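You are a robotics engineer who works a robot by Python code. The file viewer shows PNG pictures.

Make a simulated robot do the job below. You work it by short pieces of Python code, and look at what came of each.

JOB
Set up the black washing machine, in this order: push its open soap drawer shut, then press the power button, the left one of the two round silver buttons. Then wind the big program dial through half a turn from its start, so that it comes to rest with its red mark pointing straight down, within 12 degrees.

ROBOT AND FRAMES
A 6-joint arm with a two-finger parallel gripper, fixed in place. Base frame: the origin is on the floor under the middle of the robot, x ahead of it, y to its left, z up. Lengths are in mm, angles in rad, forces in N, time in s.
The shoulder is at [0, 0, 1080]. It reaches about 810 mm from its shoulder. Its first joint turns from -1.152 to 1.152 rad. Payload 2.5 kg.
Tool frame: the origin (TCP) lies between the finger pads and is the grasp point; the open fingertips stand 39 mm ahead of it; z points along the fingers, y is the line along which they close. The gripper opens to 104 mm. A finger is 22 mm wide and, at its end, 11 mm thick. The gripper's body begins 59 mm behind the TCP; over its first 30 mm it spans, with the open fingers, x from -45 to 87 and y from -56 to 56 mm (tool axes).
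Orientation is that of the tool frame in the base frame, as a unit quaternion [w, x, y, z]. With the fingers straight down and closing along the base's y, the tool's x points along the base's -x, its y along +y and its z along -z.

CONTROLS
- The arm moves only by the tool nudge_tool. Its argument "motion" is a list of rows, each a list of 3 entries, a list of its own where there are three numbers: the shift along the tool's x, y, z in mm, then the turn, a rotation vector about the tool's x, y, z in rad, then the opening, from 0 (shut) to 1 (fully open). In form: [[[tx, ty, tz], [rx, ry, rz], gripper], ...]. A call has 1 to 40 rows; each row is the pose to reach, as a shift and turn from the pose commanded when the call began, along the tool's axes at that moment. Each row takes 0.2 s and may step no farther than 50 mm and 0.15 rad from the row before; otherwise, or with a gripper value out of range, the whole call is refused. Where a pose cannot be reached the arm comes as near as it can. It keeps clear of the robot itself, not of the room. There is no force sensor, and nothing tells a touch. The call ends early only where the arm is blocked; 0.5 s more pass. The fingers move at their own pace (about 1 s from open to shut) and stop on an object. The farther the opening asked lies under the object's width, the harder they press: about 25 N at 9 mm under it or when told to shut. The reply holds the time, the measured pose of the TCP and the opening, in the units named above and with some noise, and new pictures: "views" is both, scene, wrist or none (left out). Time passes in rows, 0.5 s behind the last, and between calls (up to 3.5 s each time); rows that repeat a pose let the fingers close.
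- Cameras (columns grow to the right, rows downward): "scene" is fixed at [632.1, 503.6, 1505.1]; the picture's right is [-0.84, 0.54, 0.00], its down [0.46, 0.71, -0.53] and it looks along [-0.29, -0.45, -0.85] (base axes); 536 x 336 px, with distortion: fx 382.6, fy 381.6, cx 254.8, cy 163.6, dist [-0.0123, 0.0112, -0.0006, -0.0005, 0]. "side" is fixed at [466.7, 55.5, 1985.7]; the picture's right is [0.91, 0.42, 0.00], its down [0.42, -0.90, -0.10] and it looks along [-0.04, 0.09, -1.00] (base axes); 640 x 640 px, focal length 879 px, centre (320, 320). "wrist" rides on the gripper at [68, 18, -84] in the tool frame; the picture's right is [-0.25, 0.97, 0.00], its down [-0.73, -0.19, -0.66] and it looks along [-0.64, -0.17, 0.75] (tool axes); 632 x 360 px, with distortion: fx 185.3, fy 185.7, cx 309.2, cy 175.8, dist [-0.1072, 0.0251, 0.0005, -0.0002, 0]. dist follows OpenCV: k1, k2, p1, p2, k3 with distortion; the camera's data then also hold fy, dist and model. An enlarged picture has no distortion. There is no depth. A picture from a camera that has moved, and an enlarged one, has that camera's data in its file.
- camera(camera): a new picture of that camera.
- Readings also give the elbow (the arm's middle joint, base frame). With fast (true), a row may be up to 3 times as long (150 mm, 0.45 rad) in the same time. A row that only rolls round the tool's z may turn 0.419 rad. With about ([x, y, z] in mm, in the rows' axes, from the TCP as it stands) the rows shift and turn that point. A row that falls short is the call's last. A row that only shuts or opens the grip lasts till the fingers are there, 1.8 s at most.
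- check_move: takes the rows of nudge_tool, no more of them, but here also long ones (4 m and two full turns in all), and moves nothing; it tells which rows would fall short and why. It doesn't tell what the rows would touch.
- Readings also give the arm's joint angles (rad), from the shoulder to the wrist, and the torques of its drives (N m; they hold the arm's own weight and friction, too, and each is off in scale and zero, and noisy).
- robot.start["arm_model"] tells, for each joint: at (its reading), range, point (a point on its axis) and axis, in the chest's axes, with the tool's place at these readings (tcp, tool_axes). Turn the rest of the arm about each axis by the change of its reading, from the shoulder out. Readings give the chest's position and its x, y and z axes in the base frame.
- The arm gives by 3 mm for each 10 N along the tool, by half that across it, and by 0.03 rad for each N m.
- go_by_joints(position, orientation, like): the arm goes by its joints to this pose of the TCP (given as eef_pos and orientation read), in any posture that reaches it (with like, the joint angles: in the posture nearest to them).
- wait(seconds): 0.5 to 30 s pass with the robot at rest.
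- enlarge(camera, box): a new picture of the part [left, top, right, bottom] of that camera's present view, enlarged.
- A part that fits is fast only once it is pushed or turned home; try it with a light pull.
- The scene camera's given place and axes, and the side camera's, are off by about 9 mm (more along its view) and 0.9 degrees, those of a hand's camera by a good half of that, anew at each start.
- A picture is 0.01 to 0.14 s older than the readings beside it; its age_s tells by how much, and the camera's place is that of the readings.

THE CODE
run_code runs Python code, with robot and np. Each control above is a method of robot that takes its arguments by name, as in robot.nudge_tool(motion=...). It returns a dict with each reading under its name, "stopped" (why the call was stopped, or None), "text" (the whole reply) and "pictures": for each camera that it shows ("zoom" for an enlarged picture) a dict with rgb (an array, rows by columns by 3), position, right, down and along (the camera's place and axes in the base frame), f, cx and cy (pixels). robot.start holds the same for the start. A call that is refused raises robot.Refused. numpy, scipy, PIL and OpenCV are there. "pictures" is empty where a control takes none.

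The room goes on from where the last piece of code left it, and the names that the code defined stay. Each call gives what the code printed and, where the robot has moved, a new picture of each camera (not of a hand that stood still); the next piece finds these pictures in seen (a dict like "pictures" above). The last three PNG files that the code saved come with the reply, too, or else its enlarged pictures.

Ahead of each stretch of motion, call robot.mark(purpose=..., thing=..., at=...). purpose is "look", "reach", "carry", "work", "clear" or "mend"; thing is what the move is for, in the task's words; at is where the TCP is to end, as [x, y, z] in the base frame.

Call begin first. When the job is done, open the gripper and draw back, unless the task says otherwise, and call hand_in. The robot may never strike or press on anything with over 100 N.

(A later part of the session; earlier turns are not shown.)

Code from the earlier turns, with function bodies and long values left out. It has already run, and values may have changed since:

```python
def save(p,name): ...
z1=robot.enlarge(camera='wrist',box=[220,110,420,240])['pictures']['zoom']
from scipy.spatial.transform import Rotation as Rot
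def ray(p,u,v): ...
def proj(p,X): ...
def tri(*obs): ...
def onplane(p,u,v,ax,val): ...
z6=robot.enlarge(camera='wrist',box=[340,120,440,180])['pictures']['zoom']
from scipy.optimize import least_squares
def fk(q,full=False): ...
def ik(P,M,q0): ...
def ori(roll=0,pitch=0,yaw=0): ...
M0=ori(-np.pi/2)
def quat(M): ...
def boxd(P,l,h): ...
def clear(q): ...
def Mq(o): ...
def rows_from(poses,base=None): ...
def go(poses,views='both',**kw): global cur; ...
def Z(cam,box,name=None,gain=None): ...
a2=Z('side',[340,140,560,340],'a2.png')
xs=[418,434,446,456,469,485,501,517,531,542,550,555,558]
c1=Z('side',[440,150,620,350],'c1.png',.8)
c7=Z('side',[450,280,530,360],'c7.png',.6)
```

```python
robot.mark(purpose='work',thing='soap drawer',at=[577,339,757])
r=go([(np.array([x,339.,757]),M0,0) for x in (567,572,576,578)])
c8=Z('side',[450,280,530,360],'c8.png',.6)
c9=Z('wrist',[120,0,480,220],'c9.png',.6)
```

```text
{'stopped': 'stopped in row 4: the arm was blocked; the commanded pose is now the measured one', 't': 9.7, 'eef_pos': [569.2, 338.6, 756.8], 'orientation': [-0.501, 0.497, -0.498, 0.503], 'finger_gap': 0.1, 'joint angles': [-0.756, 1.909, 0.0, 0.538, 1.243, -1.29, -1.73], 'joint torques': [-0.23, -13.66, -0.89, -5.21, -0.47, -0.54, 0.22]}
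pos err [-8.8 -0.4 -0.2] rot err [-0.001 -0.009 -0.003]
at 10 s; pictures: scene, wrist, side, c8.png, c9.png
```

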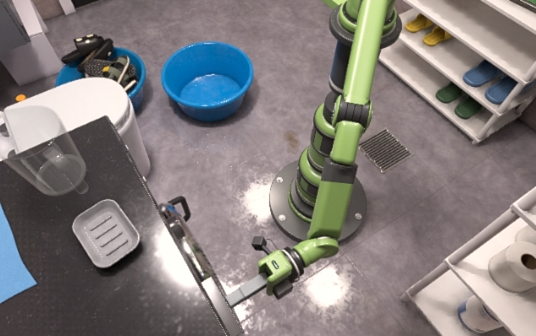

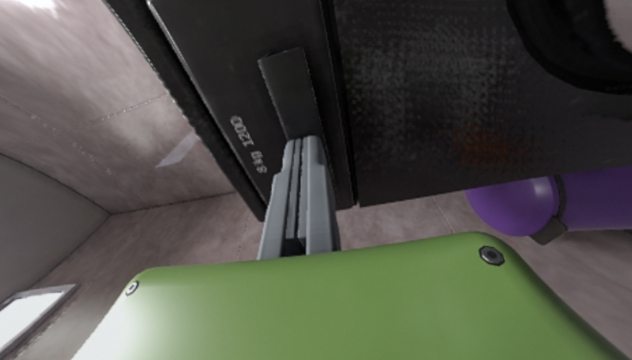

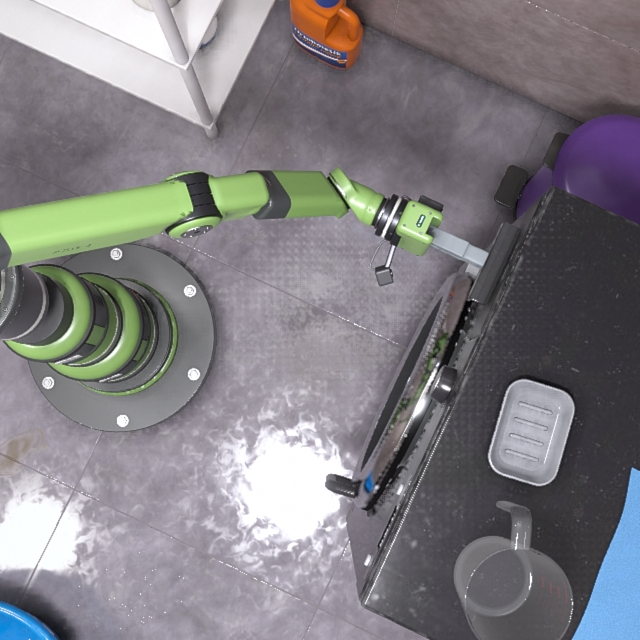

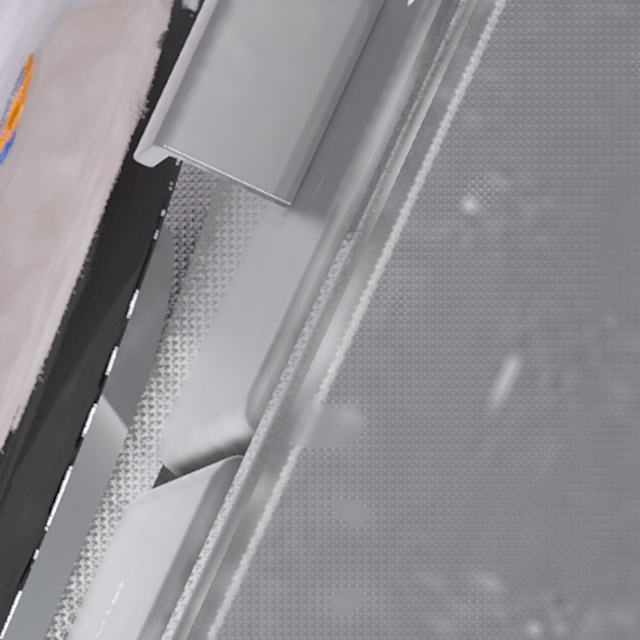

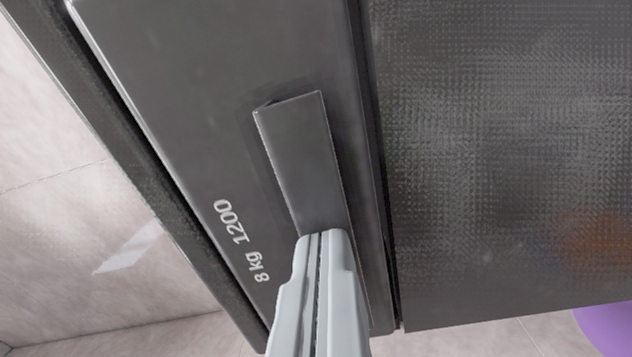

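```python
cur=[np.array(r['eef_pos']),Mq(r['orientation'])]
def spline(pts,step=40,ease=(.3,.65)):
    pts=np.array(pts,float);t=np.r_[0,np.cumsum(np.linalg.norm(np.diff(pts,axis=0),axis=1))]
    from scipy.interpolate import PchipInterpolator
    c=PchipInterpolator(t,pts);tt=np.linspace(0,t[-1],500);Q=c(tt);L=np.r_[0,np.cumsum(np.linalg.norm(np.diff(Q,axis=0),axis=1))]
    n=max(0,int(np.ceil(L[-1]/step-2*sum(ease))));w=np.r_[ease,np.ones(n),ease[::-1]]
    return c(np.interp(np.cumsum(w)/w.sum()*L[-1],L,tt))
pts=spline([cur[0],[553,331,757],[538,280,757],[535,150,756],[540,40,755],[552,-2,754]])
print(pts)
poses=[(p,M0,0) for p in pts]
print(robot.check_move(motion=rows_from(poses))['text'])
robot.mark(purpose='reach',thing='power button',at=[552,-2,754])
r=go(poses)
d1=Z('wrist',[180,0,440,200],'d1.png',.7)
d2=Z('side',[340,400,460,540],'d2.png',.8)
```

```text
[[557.934 334.524 756.956]
 [544.192 313.286 757.   ]
 [537.709 273.958 756.996]
 [536.196 233.99  756.797]
 [535.318 194.005 756.425]
 [535.003 154.011 756.034]
 [535.56  114.021 755.724]
 [537.424  74.07  755.396]
 [540.751  34.225 754.907]
 [547.901   9.273 754.317]
 [552.     -2.    754.   ]]
every row is in reach
{'stopped': None, 't': 12.3, 'eef_pos': [551.6, -3.1, 755.0], 'orientation': [-0.499, 0.501, -0.5, 0.5], 'finger_gap': 0.1, 'joint angles': [0.003, 1.653, 0.0, 1.527, 0.639, -1.96, -0.934], 'joint torques': [-1.37, -11.39, -0.85, -2.84, 0.12, -0.66, 0.2]}
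pos err [-0.4 -1.1  1. ] rot err [-0.002  0.002  0.   ]
at 12 s; pictures: scene, wrist, side, d1.png, d2.png
```

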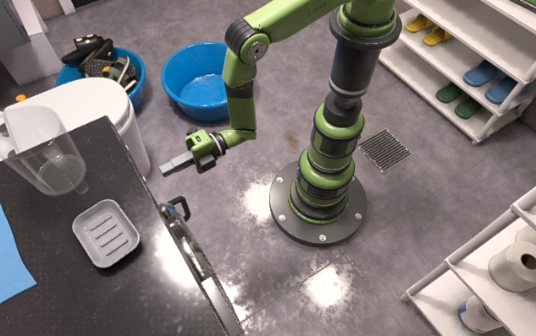

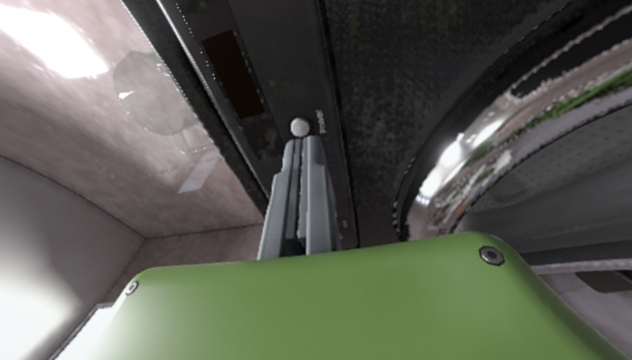

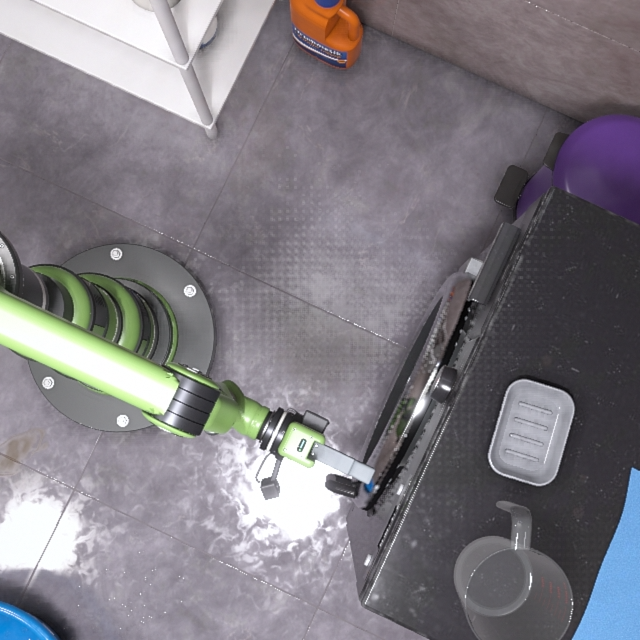

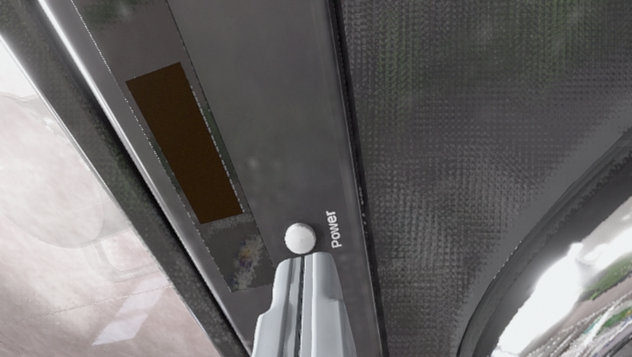

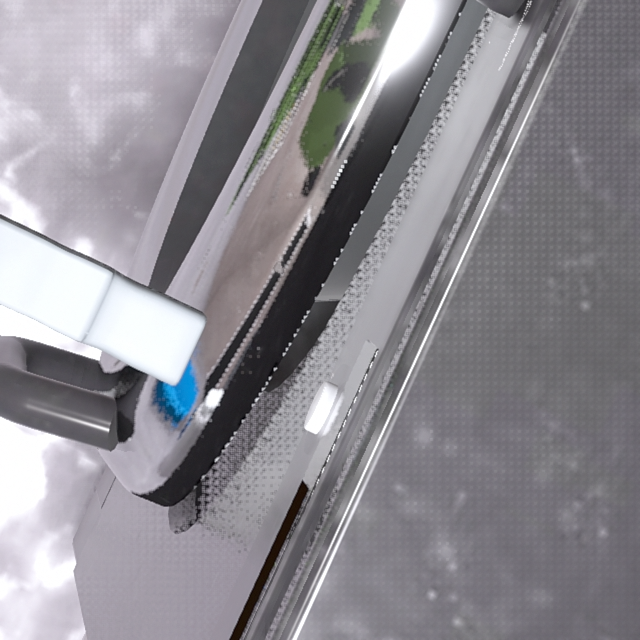

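```python
print('button',tri((d1,300,239),(d2,316,407)),tri((d1,300,239),(z1,272,160)))
print('tip corners side',onplane(d2,177,385,2,766),onplane(d2,206,318,2,766))
print('button side',onplane(d2,316,407,2,755),onplane(d2,307,430,2,755),onplane(d2,326,382,2,755),onplane(d2,340,392,2,762))
print('tip wrist',onplane(d1,279,263,1,-14.1),onplane(d1,331,254,1,-14.1))
print('btn wrist',[onplane(d1,300,239,0,x) for x in(610,614,618)])
```

```text
button (array([613.7  ,  -2.4  , 760.817]), [0.1, 0.1]) (array([611.383,  -1.372, 759.568]), [2.2, 2.2])
tip corners side [572.626 -13.78  766.   ] [572.206   7.914 766.   ]
button side [614.357  -2.585 755.   ] [614.741  -9.964 755.   ] [613.998   5.472 755.   ] [618.202   4.84  762.   ]
tip wrist [572.1   -14.1   764.715] [569.896 -14.1   743.755]
btn wrist [array([610.   ,  -4.232, 760.196]), array([614.   ,  -2.368, 760.87 ]), array([618.   ,  -0.504, 761.544])]
at 12 s; pictures: none, as the robot has not moved
```

```python
robot.mark(purpose='work',thing='power button',at=[600,-2,759])
r=go([(np.array(p,float),M0,0) for p in ([562,-1.7,756],[576,-1.5,758.5],[586,-1.5,759],[592,-1.5,759],[596.5,-1.5,759],[600.5,-1.5,759])])
e1=Z('wrist',[150,0,440,200],'e1.png',.7)
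e2=Z('side',[340,400,460,540],'e2.png',.8)
```

```text
{'stopped': None, 't': 13.8, 'eef_pos': [592.9, -1.5, 759.2], 'orientation': [-0.498, 0.501, -0.5, 0.501], 'finger_gap': 0.1, 'joint angles': [0.003, 1.658, 0.0, 1.365, 0.536, -1.744, -1.038], 'joint torques': [-1.87, -13.41, -0.83, -6.65, -0.03, 0.44, 0.26]}
pos err [-7.6  0.   0.2] rot err [-0.004  0.002 -0.002]
at 14 s; pictures: scene, wrist, side, e1.png, e2.png
```

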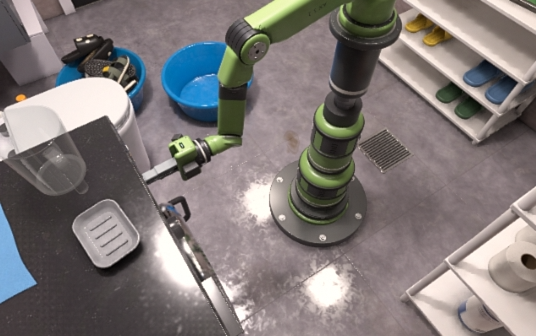

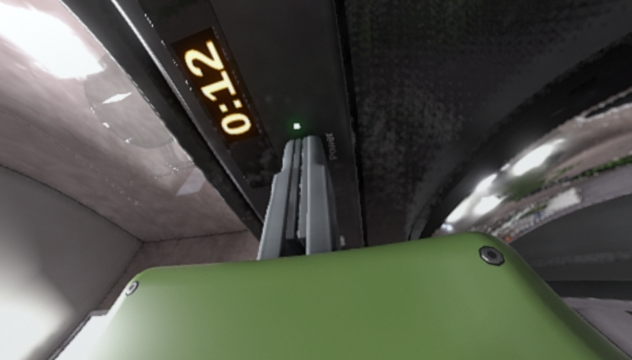

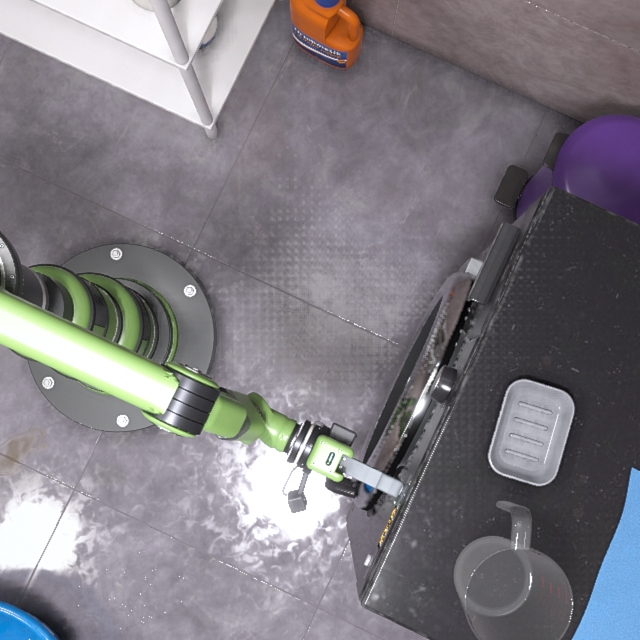

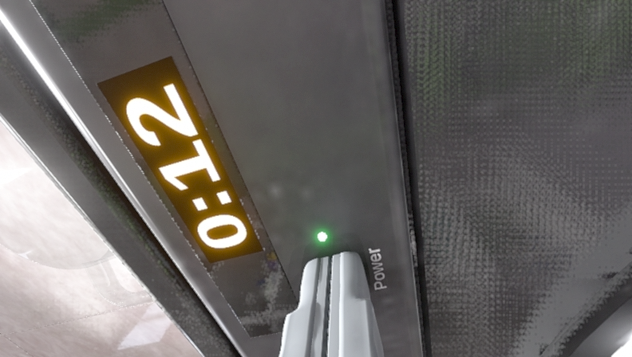

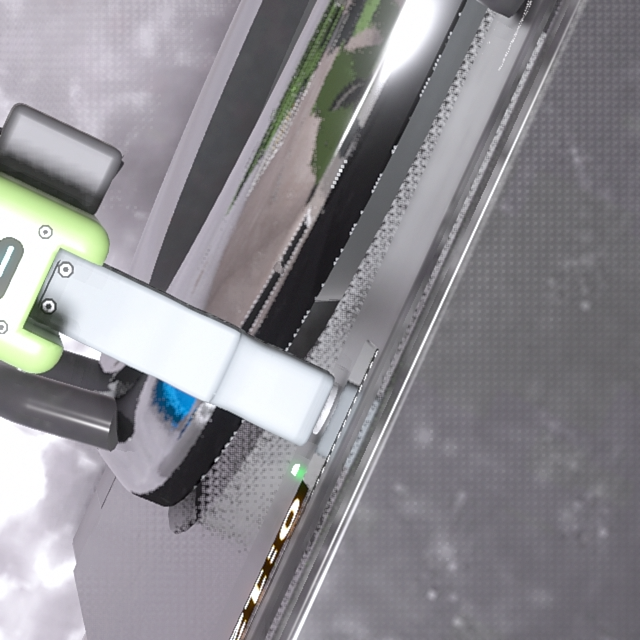

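```python
pts=spline([[594,-1.5,759],[574,1,759.5],[552,45,764],[543,115,771],[545,152,774]],step=35)
gs=[0,0]+list(np.minimum(.72,np.linspace(.2,1.0,len(pts)-2)))
print(np.c_[pts,gs])
robot.mark(purpose='reach',thing='program dial',at=[545,152,774])
r=go([(p,M0,g) for p,g in zip(pts,gs)])
f1=Z('wrist',[210,50,400,200],'f1.png',.7)
f2=Z('side',[385,330,485,430],'f2.png',.8)
f3=Z('scene',[160,180,260,260],'f3.png',.8)
```

```text
[[584.9    -1.003 759.122   0.   ]
 [567.241   6.161 760.136   0.   ]
 [554.903  33.617 762.872   0.2  ]
 [548.339  63.13  765.867   0.36 ]
 [544.092  93.06  768.929   0.52 ]
 [543.089 123.29  771.719   0.68 ]
 [544.1   142.953 773.312   0.72 ]
 [545.    152.    774.      0.72 ]]
{'stopped': None, 't': 15.7, 'eef_pos': [545.5, 153.8, 774.8], 'orientation': [0.498, -0.5, 0.501, -0.5], 'finger_gap': 75.1, 'joint angles': [-0.429, 1.6, 0.0, 1.487, 1.014, -1.84, -1.014], 'joint torques': [-1.05, -12.07, -0.85, -2.87, -0.11, -0.69, 0.21]}
pos err [0.5 1.8 0.8] rot err [-0.001  0.003 -0.003]
at 16 s; pictures: scene, wrist, side, f1.png, f2.png, f3.png
```

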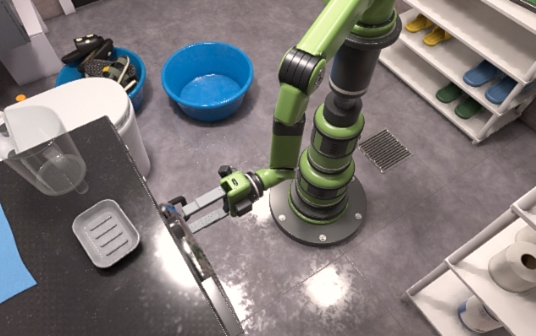

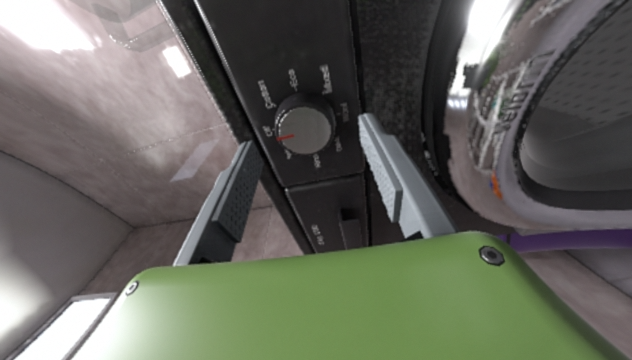

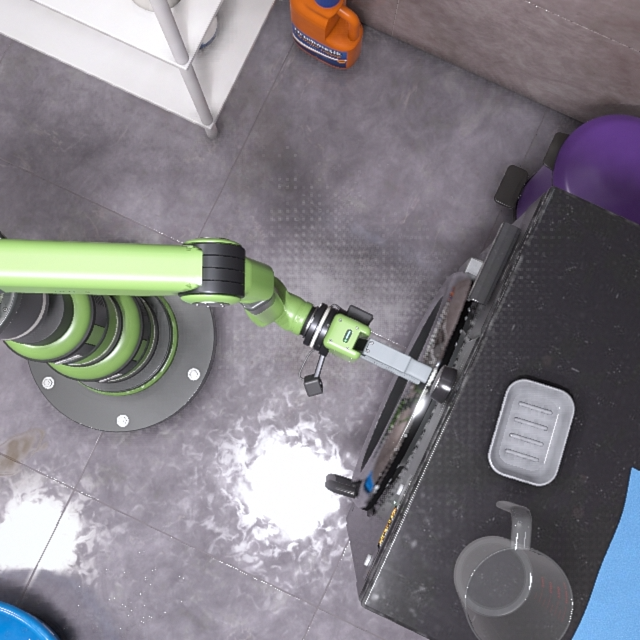

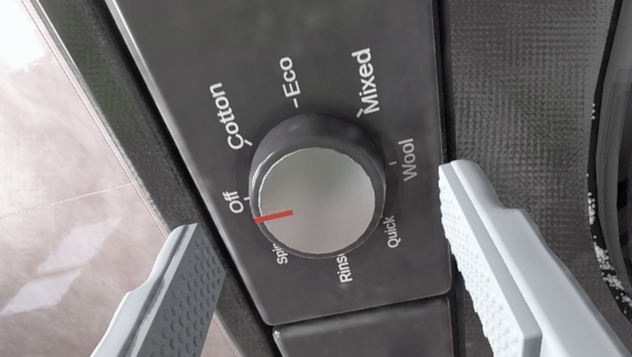

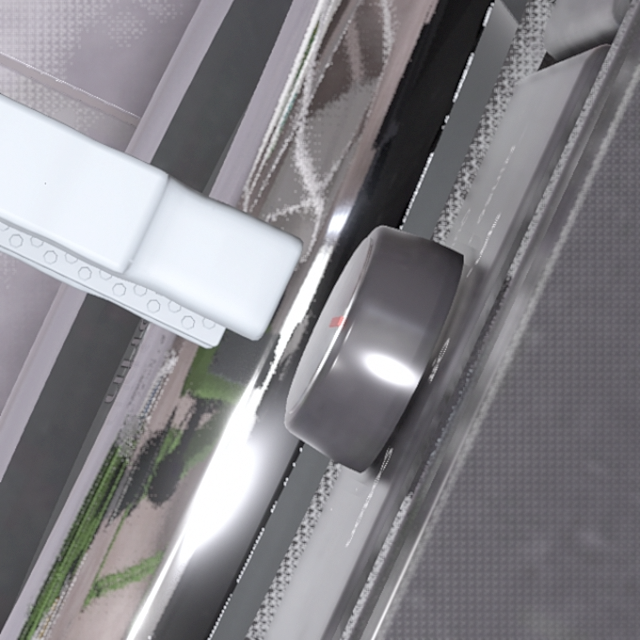

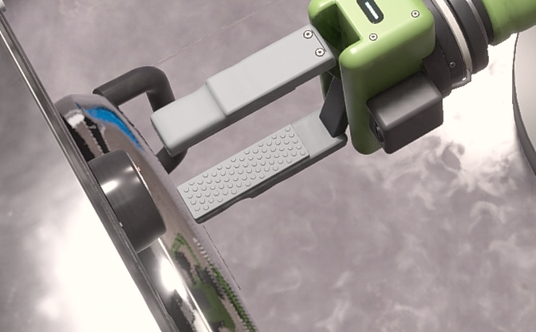

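```python
g1=Z('wrist',[255,85,355,165],'g1.png',.7)
print('mark outer',tri((f1,255,220),(f2,343,321)),tri((f1,255,220),(z6,287,232)))
print('mark inner',tri((f1,292,212),(z6,272,204)))
print('side face',onplane(f2,287,420,2,775),onplane(f2,378,230,2,775),'base',onplane(f2,365,470,2,775),onplane(f2,463,255,2,775))
print('top tip',onplane(f2,262,338,2,823),onplane(f2,303,243,2,823),'low tip',onplane(f2,217,347,2,737))
print('wrist tips',onplane(f1,195,224,1,142.8),onplane(f1,440,163,1,142.8),onplane(f1,226,268,1,164.8),onplane(f1,441,222,1,164.8))
for x in (594,597,600):
    Q=np.array([onplane(f1,*uv,0,x) for uv in [(259,200),(375,205),(315,148),(318,254),(275,163),(358,165),(358,240),(277,240)]])
    f=least_squares(lambda c:np.hypot(Q[:,1]-c[0],Q[:,2]-c[1])-c[2],[152,775,20]);print(x,f.x,f.fun)
for x in (615,618):
    print(x,[onplane(f1,*uv,0,x) for uv in [(247,199),(393,163),(296,103)]])
```

```text
mark outer (array([596.663, 153.795, 801.483]), [0.5, 0.5]) (array([594.51 , 154.228, 800.928]), [0.9, 0.9])
mark inner (array([593.928, 154.19 , 786.7  ]), [0.9, 0.9])
side face [597.624 131.183 775.   ] [598.561 176.568 775.   ] base [617.162 128.535 775.   ] [617.325 179.407 775.   ]
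top tip [580.816 141.347 823.   ] [580.405 162.763 823.   ] low tip [581.052 141.668 737.   ]
wrist tips [580.802 142.8   816.014] [582.219 142.8   735.981] [585.259 164.8   815.459] [584.674 164.8   736.771]
594 [153.26  777.446  20.583] [-0.17   0.016  0.044 -0.201  0.159 -0.172  0.188  0.136]
597 [154.772 777.912  21.048] [-0.174  0.016  0.045 -0.206  0.162 -0.176  0.192  0.139]
600 [156.283 778.378  21.512] [-0.177  0.016  0.046 -0.21   0.166 -0.18   0.196  0.143]
615 [array([615.   , 153.66 , 807.305]), array([615.   , 153.6  , 747.739]), array([615.   , 123.891, 777.286])]
618 [array([618.   , 154.973, 808.289]), array([618.   , 154.912, 747.563]), array([618.   , 124.623, 777.686])]
at 16 s; pictures: g1.png
```

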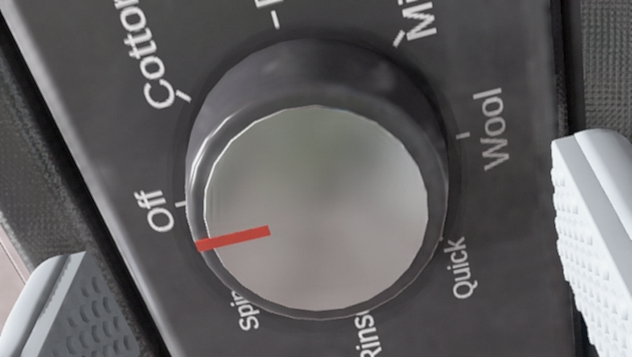

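```python
C=np.array([581.,154.0,776.8])
robot.mark(purpose='reach',thing='program dial',at=C.tolist())
poses=[(np.array([553,153.3,776.]),M0,.68),(np.array([566,154,776.8]),M0,.62),(np.array([576,154,776.8]),M0,.6),(C,M0,.58),(C,M0,.34)]
print(robot.check_move(motion=rows_from(poses+[(C,ori(-np.pi/2+a),.34) for a in np.linspace(.4,3.4,9)]))['text'])
r=go(poses)
h1=Z('wrist',[220,70,390,200],'h1.png',.7)
h2=Z('side',[395,335,485,425],'h2.png',.8)
```

```text
would fall short: row 14 (row 14: joint 6 at its end (1 is at the shoulder); short by 1.0 mm and 1.012 rad; another posture of the arm reaches the last pose)
{'stopped': None, 't': 17.4, 'eef_pos': [582.8, 154.4, 776.4], 'orientation': [0.499, -0.5, 0.501, -0.5], 'finger_gap': 51.4, 'joint angles': [-0.394, 1.616, 0.0, 1.339, 0.909, -1.674, -1.138], 'joint torques': [-1.22, -12.22, -0.87, -3.85, 0.09, -1.13, 0.27]}
pos err [ 1.8  0.4 -0.4] rot err [-0.     0.002 -0.002]
at 17 s; pictures: scene, wrist, side, h1.png, h2.png
```

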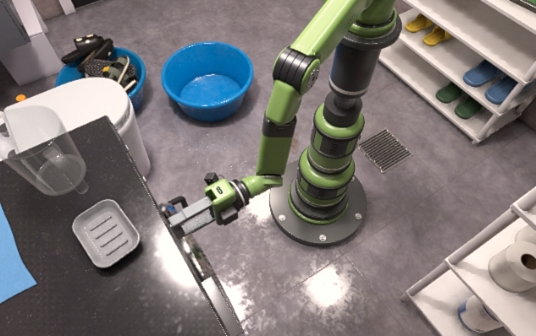

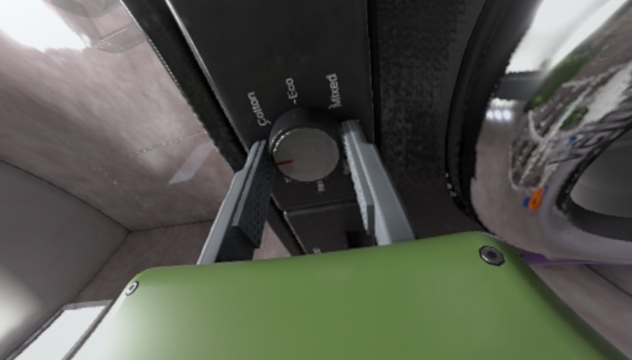

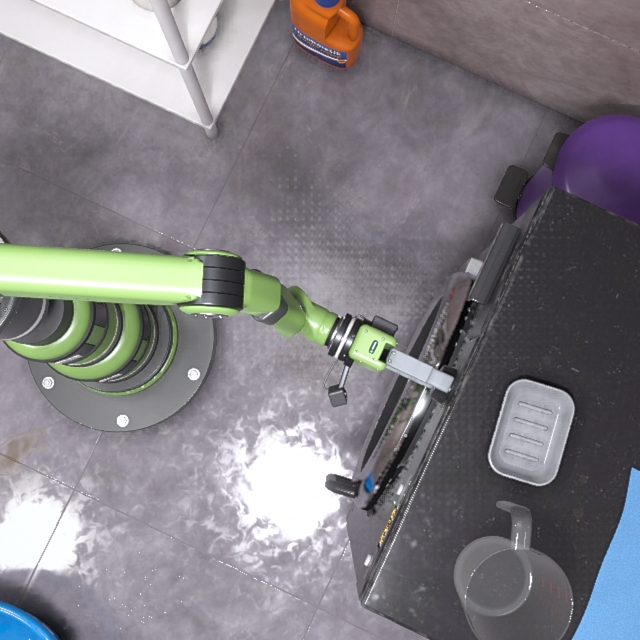

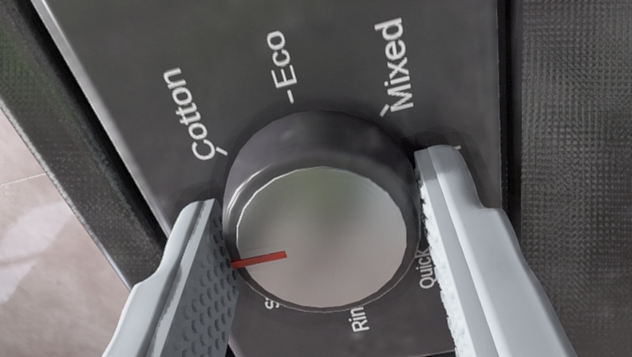

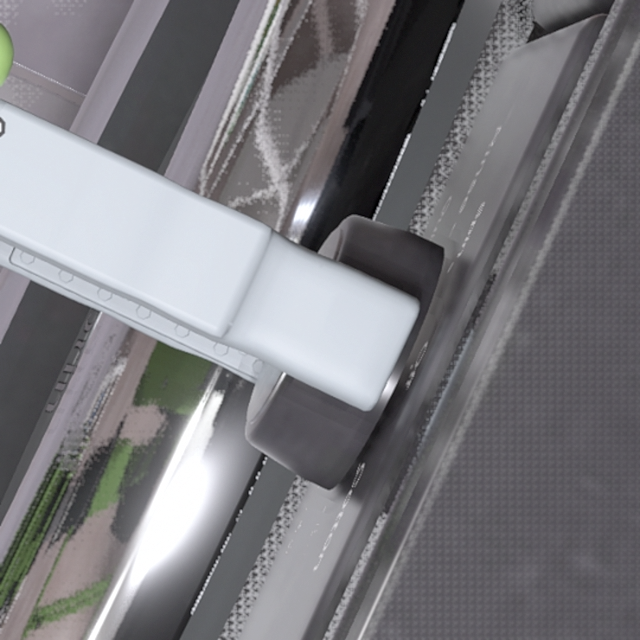

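```python
w=np.array([.3,.65]+[1]*9+[.65,.3]);A=np.cumsum(w)/w.sum()*3.14
rows=[[[0,0,0],[0,0,float(a)],.34] for a in A]
chk=robot.check_move(motion=rows);print(chk['text'],A)
if 'every row' in chk['text']:
    robot.mark(purpose='work',thing='program dial',at=C.tolist())
    r=robot.nudge_tool(motion=rows,views='both');print(r['text'])
    cur=[C.copy(),ori(-np.pi/2+3.14)]
    print('rot err',Rot.from_matrix(Mq(r['orientation'])@cur[1].T).as_rotvec())
    i1=Z('wrist',[220,70,390,200],'i1.png',.7)
    i2=Z('side',[395,335,485,425],'i2.png',.8)
```

```text
every row is in reach [0.086 0.274 0.562 0.85  1.138 1.426 1.714 2.002 2.29  2.578 2.866 3.054
 3.14 ]
t: 20.4
eef_pos: [582.3, 153.6, 776.0]
orientation: [0.501, 0.499, 0.501, 0.499]
finger_gap: 51.4
joint angles: [-0.393, 1.62, 0.0, 1.339, 0.908, -1.681, 2.005]
joint torques: [-1.36, -13.25, -0.87, -3.4, -0.31, -0.58, 0.2]
elbow: [302.7, 125.7, 1035.9]
joints allow a turn about the tool's z of: [0.873, -4.887]
chest position: [-0.5, -0.1, 1079.9]
chest axes: [[1.0, 0.0, 0.0], [0.0, 1.0, 0.0], [0.0, 0.0, 1.0]]
rot err [-0.002  0.     0.   ]
at 20 s; pictures: scene, wrist, side, i1.png, i2.png
```

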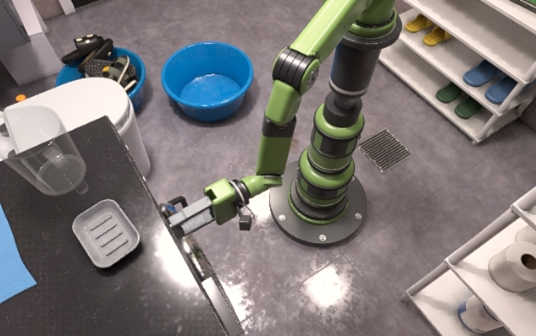

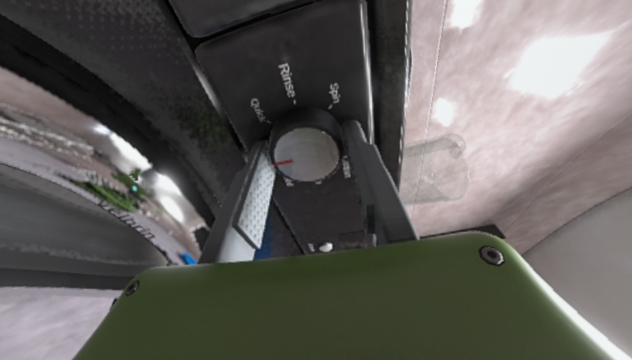

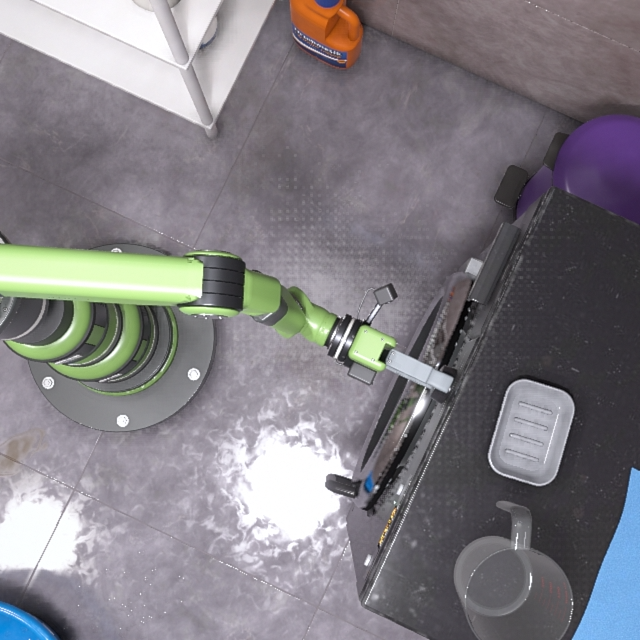

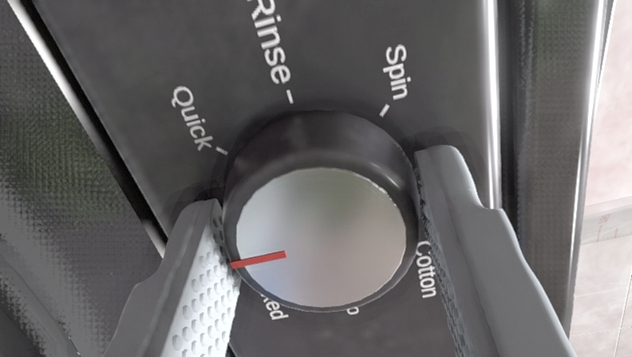

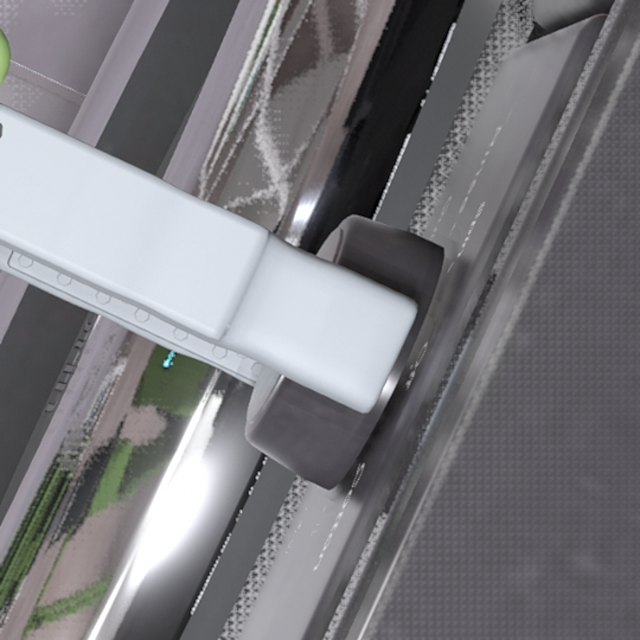

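```python
M1=cur[1]
robot.mark(purpose='clear',thing='program dial',at=[490,154,777])
poses=[(C,M1,.6)]+[(np.array([x,154,776.8]),M1,g) for x,g in [(574,.66),(556,.8),(530,.95),(506,1),(494,1),(490,1)]]
r=go(poses)
j1=Z('wrist',[250,60,360,150],'j1.png',.7)
j2=Z('wrist',[200,0,440,260],'j2.png',.7)
j3=Z('side',[350,190,570,560],'j3.png',.8)
```

```text
{'stopped': None, 't': 22.8, 'eef_pos': [491.2, 155.0, 776.5], 'orientation': [0.5, 0.5, 0.502, 0.498], 'finger_gap': 103.4, 'joint angles': [-0.503, 1.581, 0.0, 1.689, 1.204, -2.072, 2.33], 'joint torques': [-1.18, -10.65, -0.83, -2.3, 0.18, -0.66, 0.27]}
pos err [ 1.2  1.  -0.3] rot err [-0.002  0.004 -0.   ]
at 23 s; pictures: scene, wrist, side, j1.png, j2.png, j3.png
```

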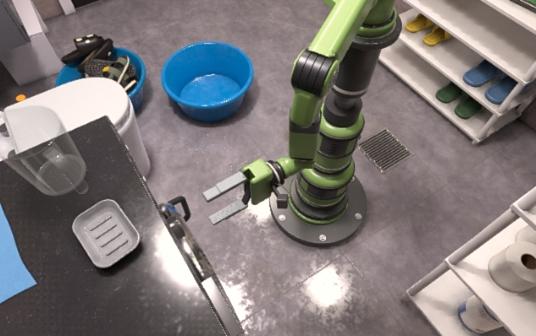

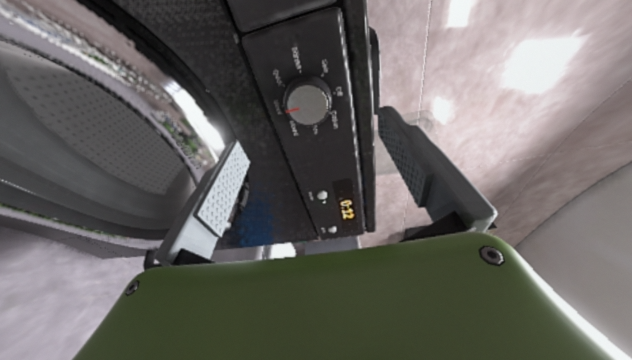

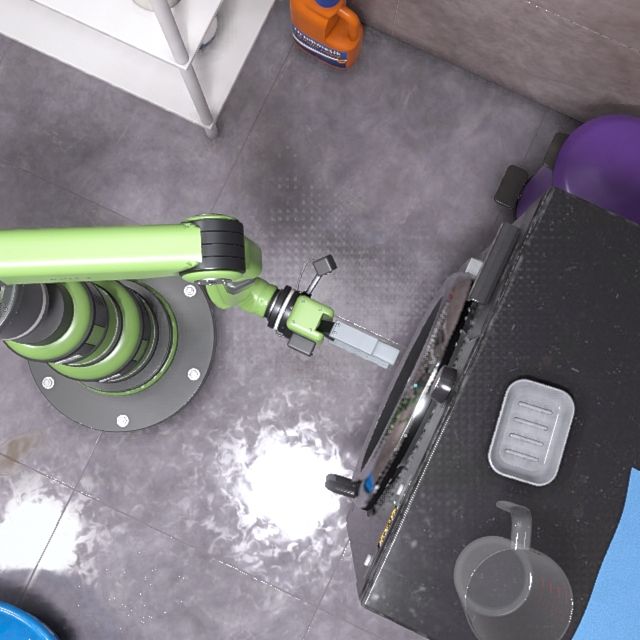

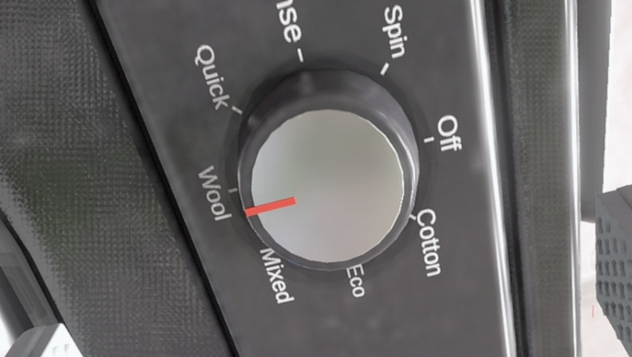

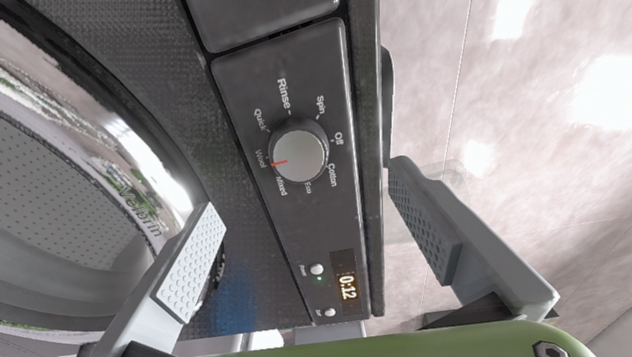

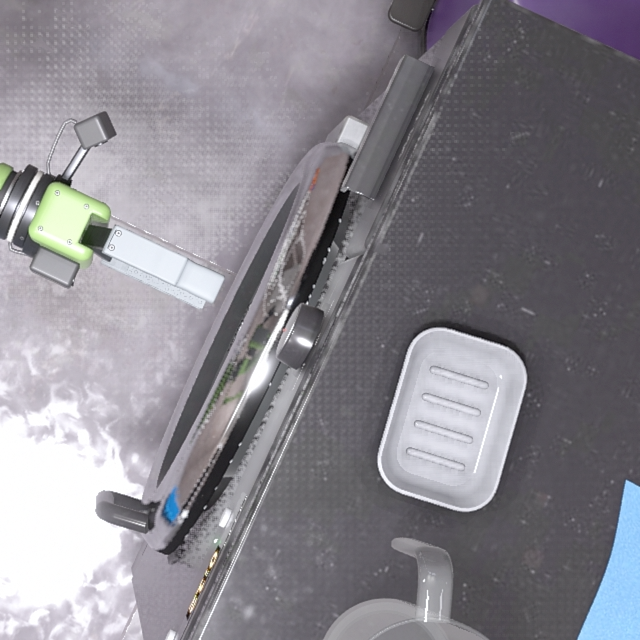

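```python
a=onplane(j1,295,201,0,596);b=onplane(j1,246,213,0,596);d=b-a
print(a,b,'deg from straight down',np.degrees(np.arctan2(d[1],-d[2])))
k1=Z('side',[450,280,530,360],'k1.png',.6)
print('diff to the seated drawer',np.abs(k1['rgb'].astype(int)-c8['rgb']).mean(),'to the earlier state',np.abs(k1['rgb'].astype(int)-c7['rgb']).mean())
```

```text
[596.    154.81  765.534] [596.    154.979 751.443] deg from straight down 0.6869918192873385
diff to the seated drawer 1.1029459635416667 to the earlier state 8.848841959635417
at 23 s; pictures: k1.png
```

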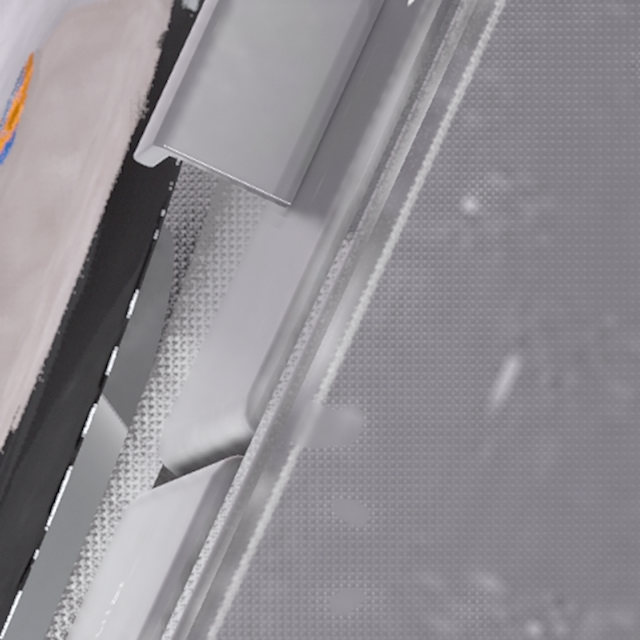

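Request:
hand_in()

```text
Handed in.
```

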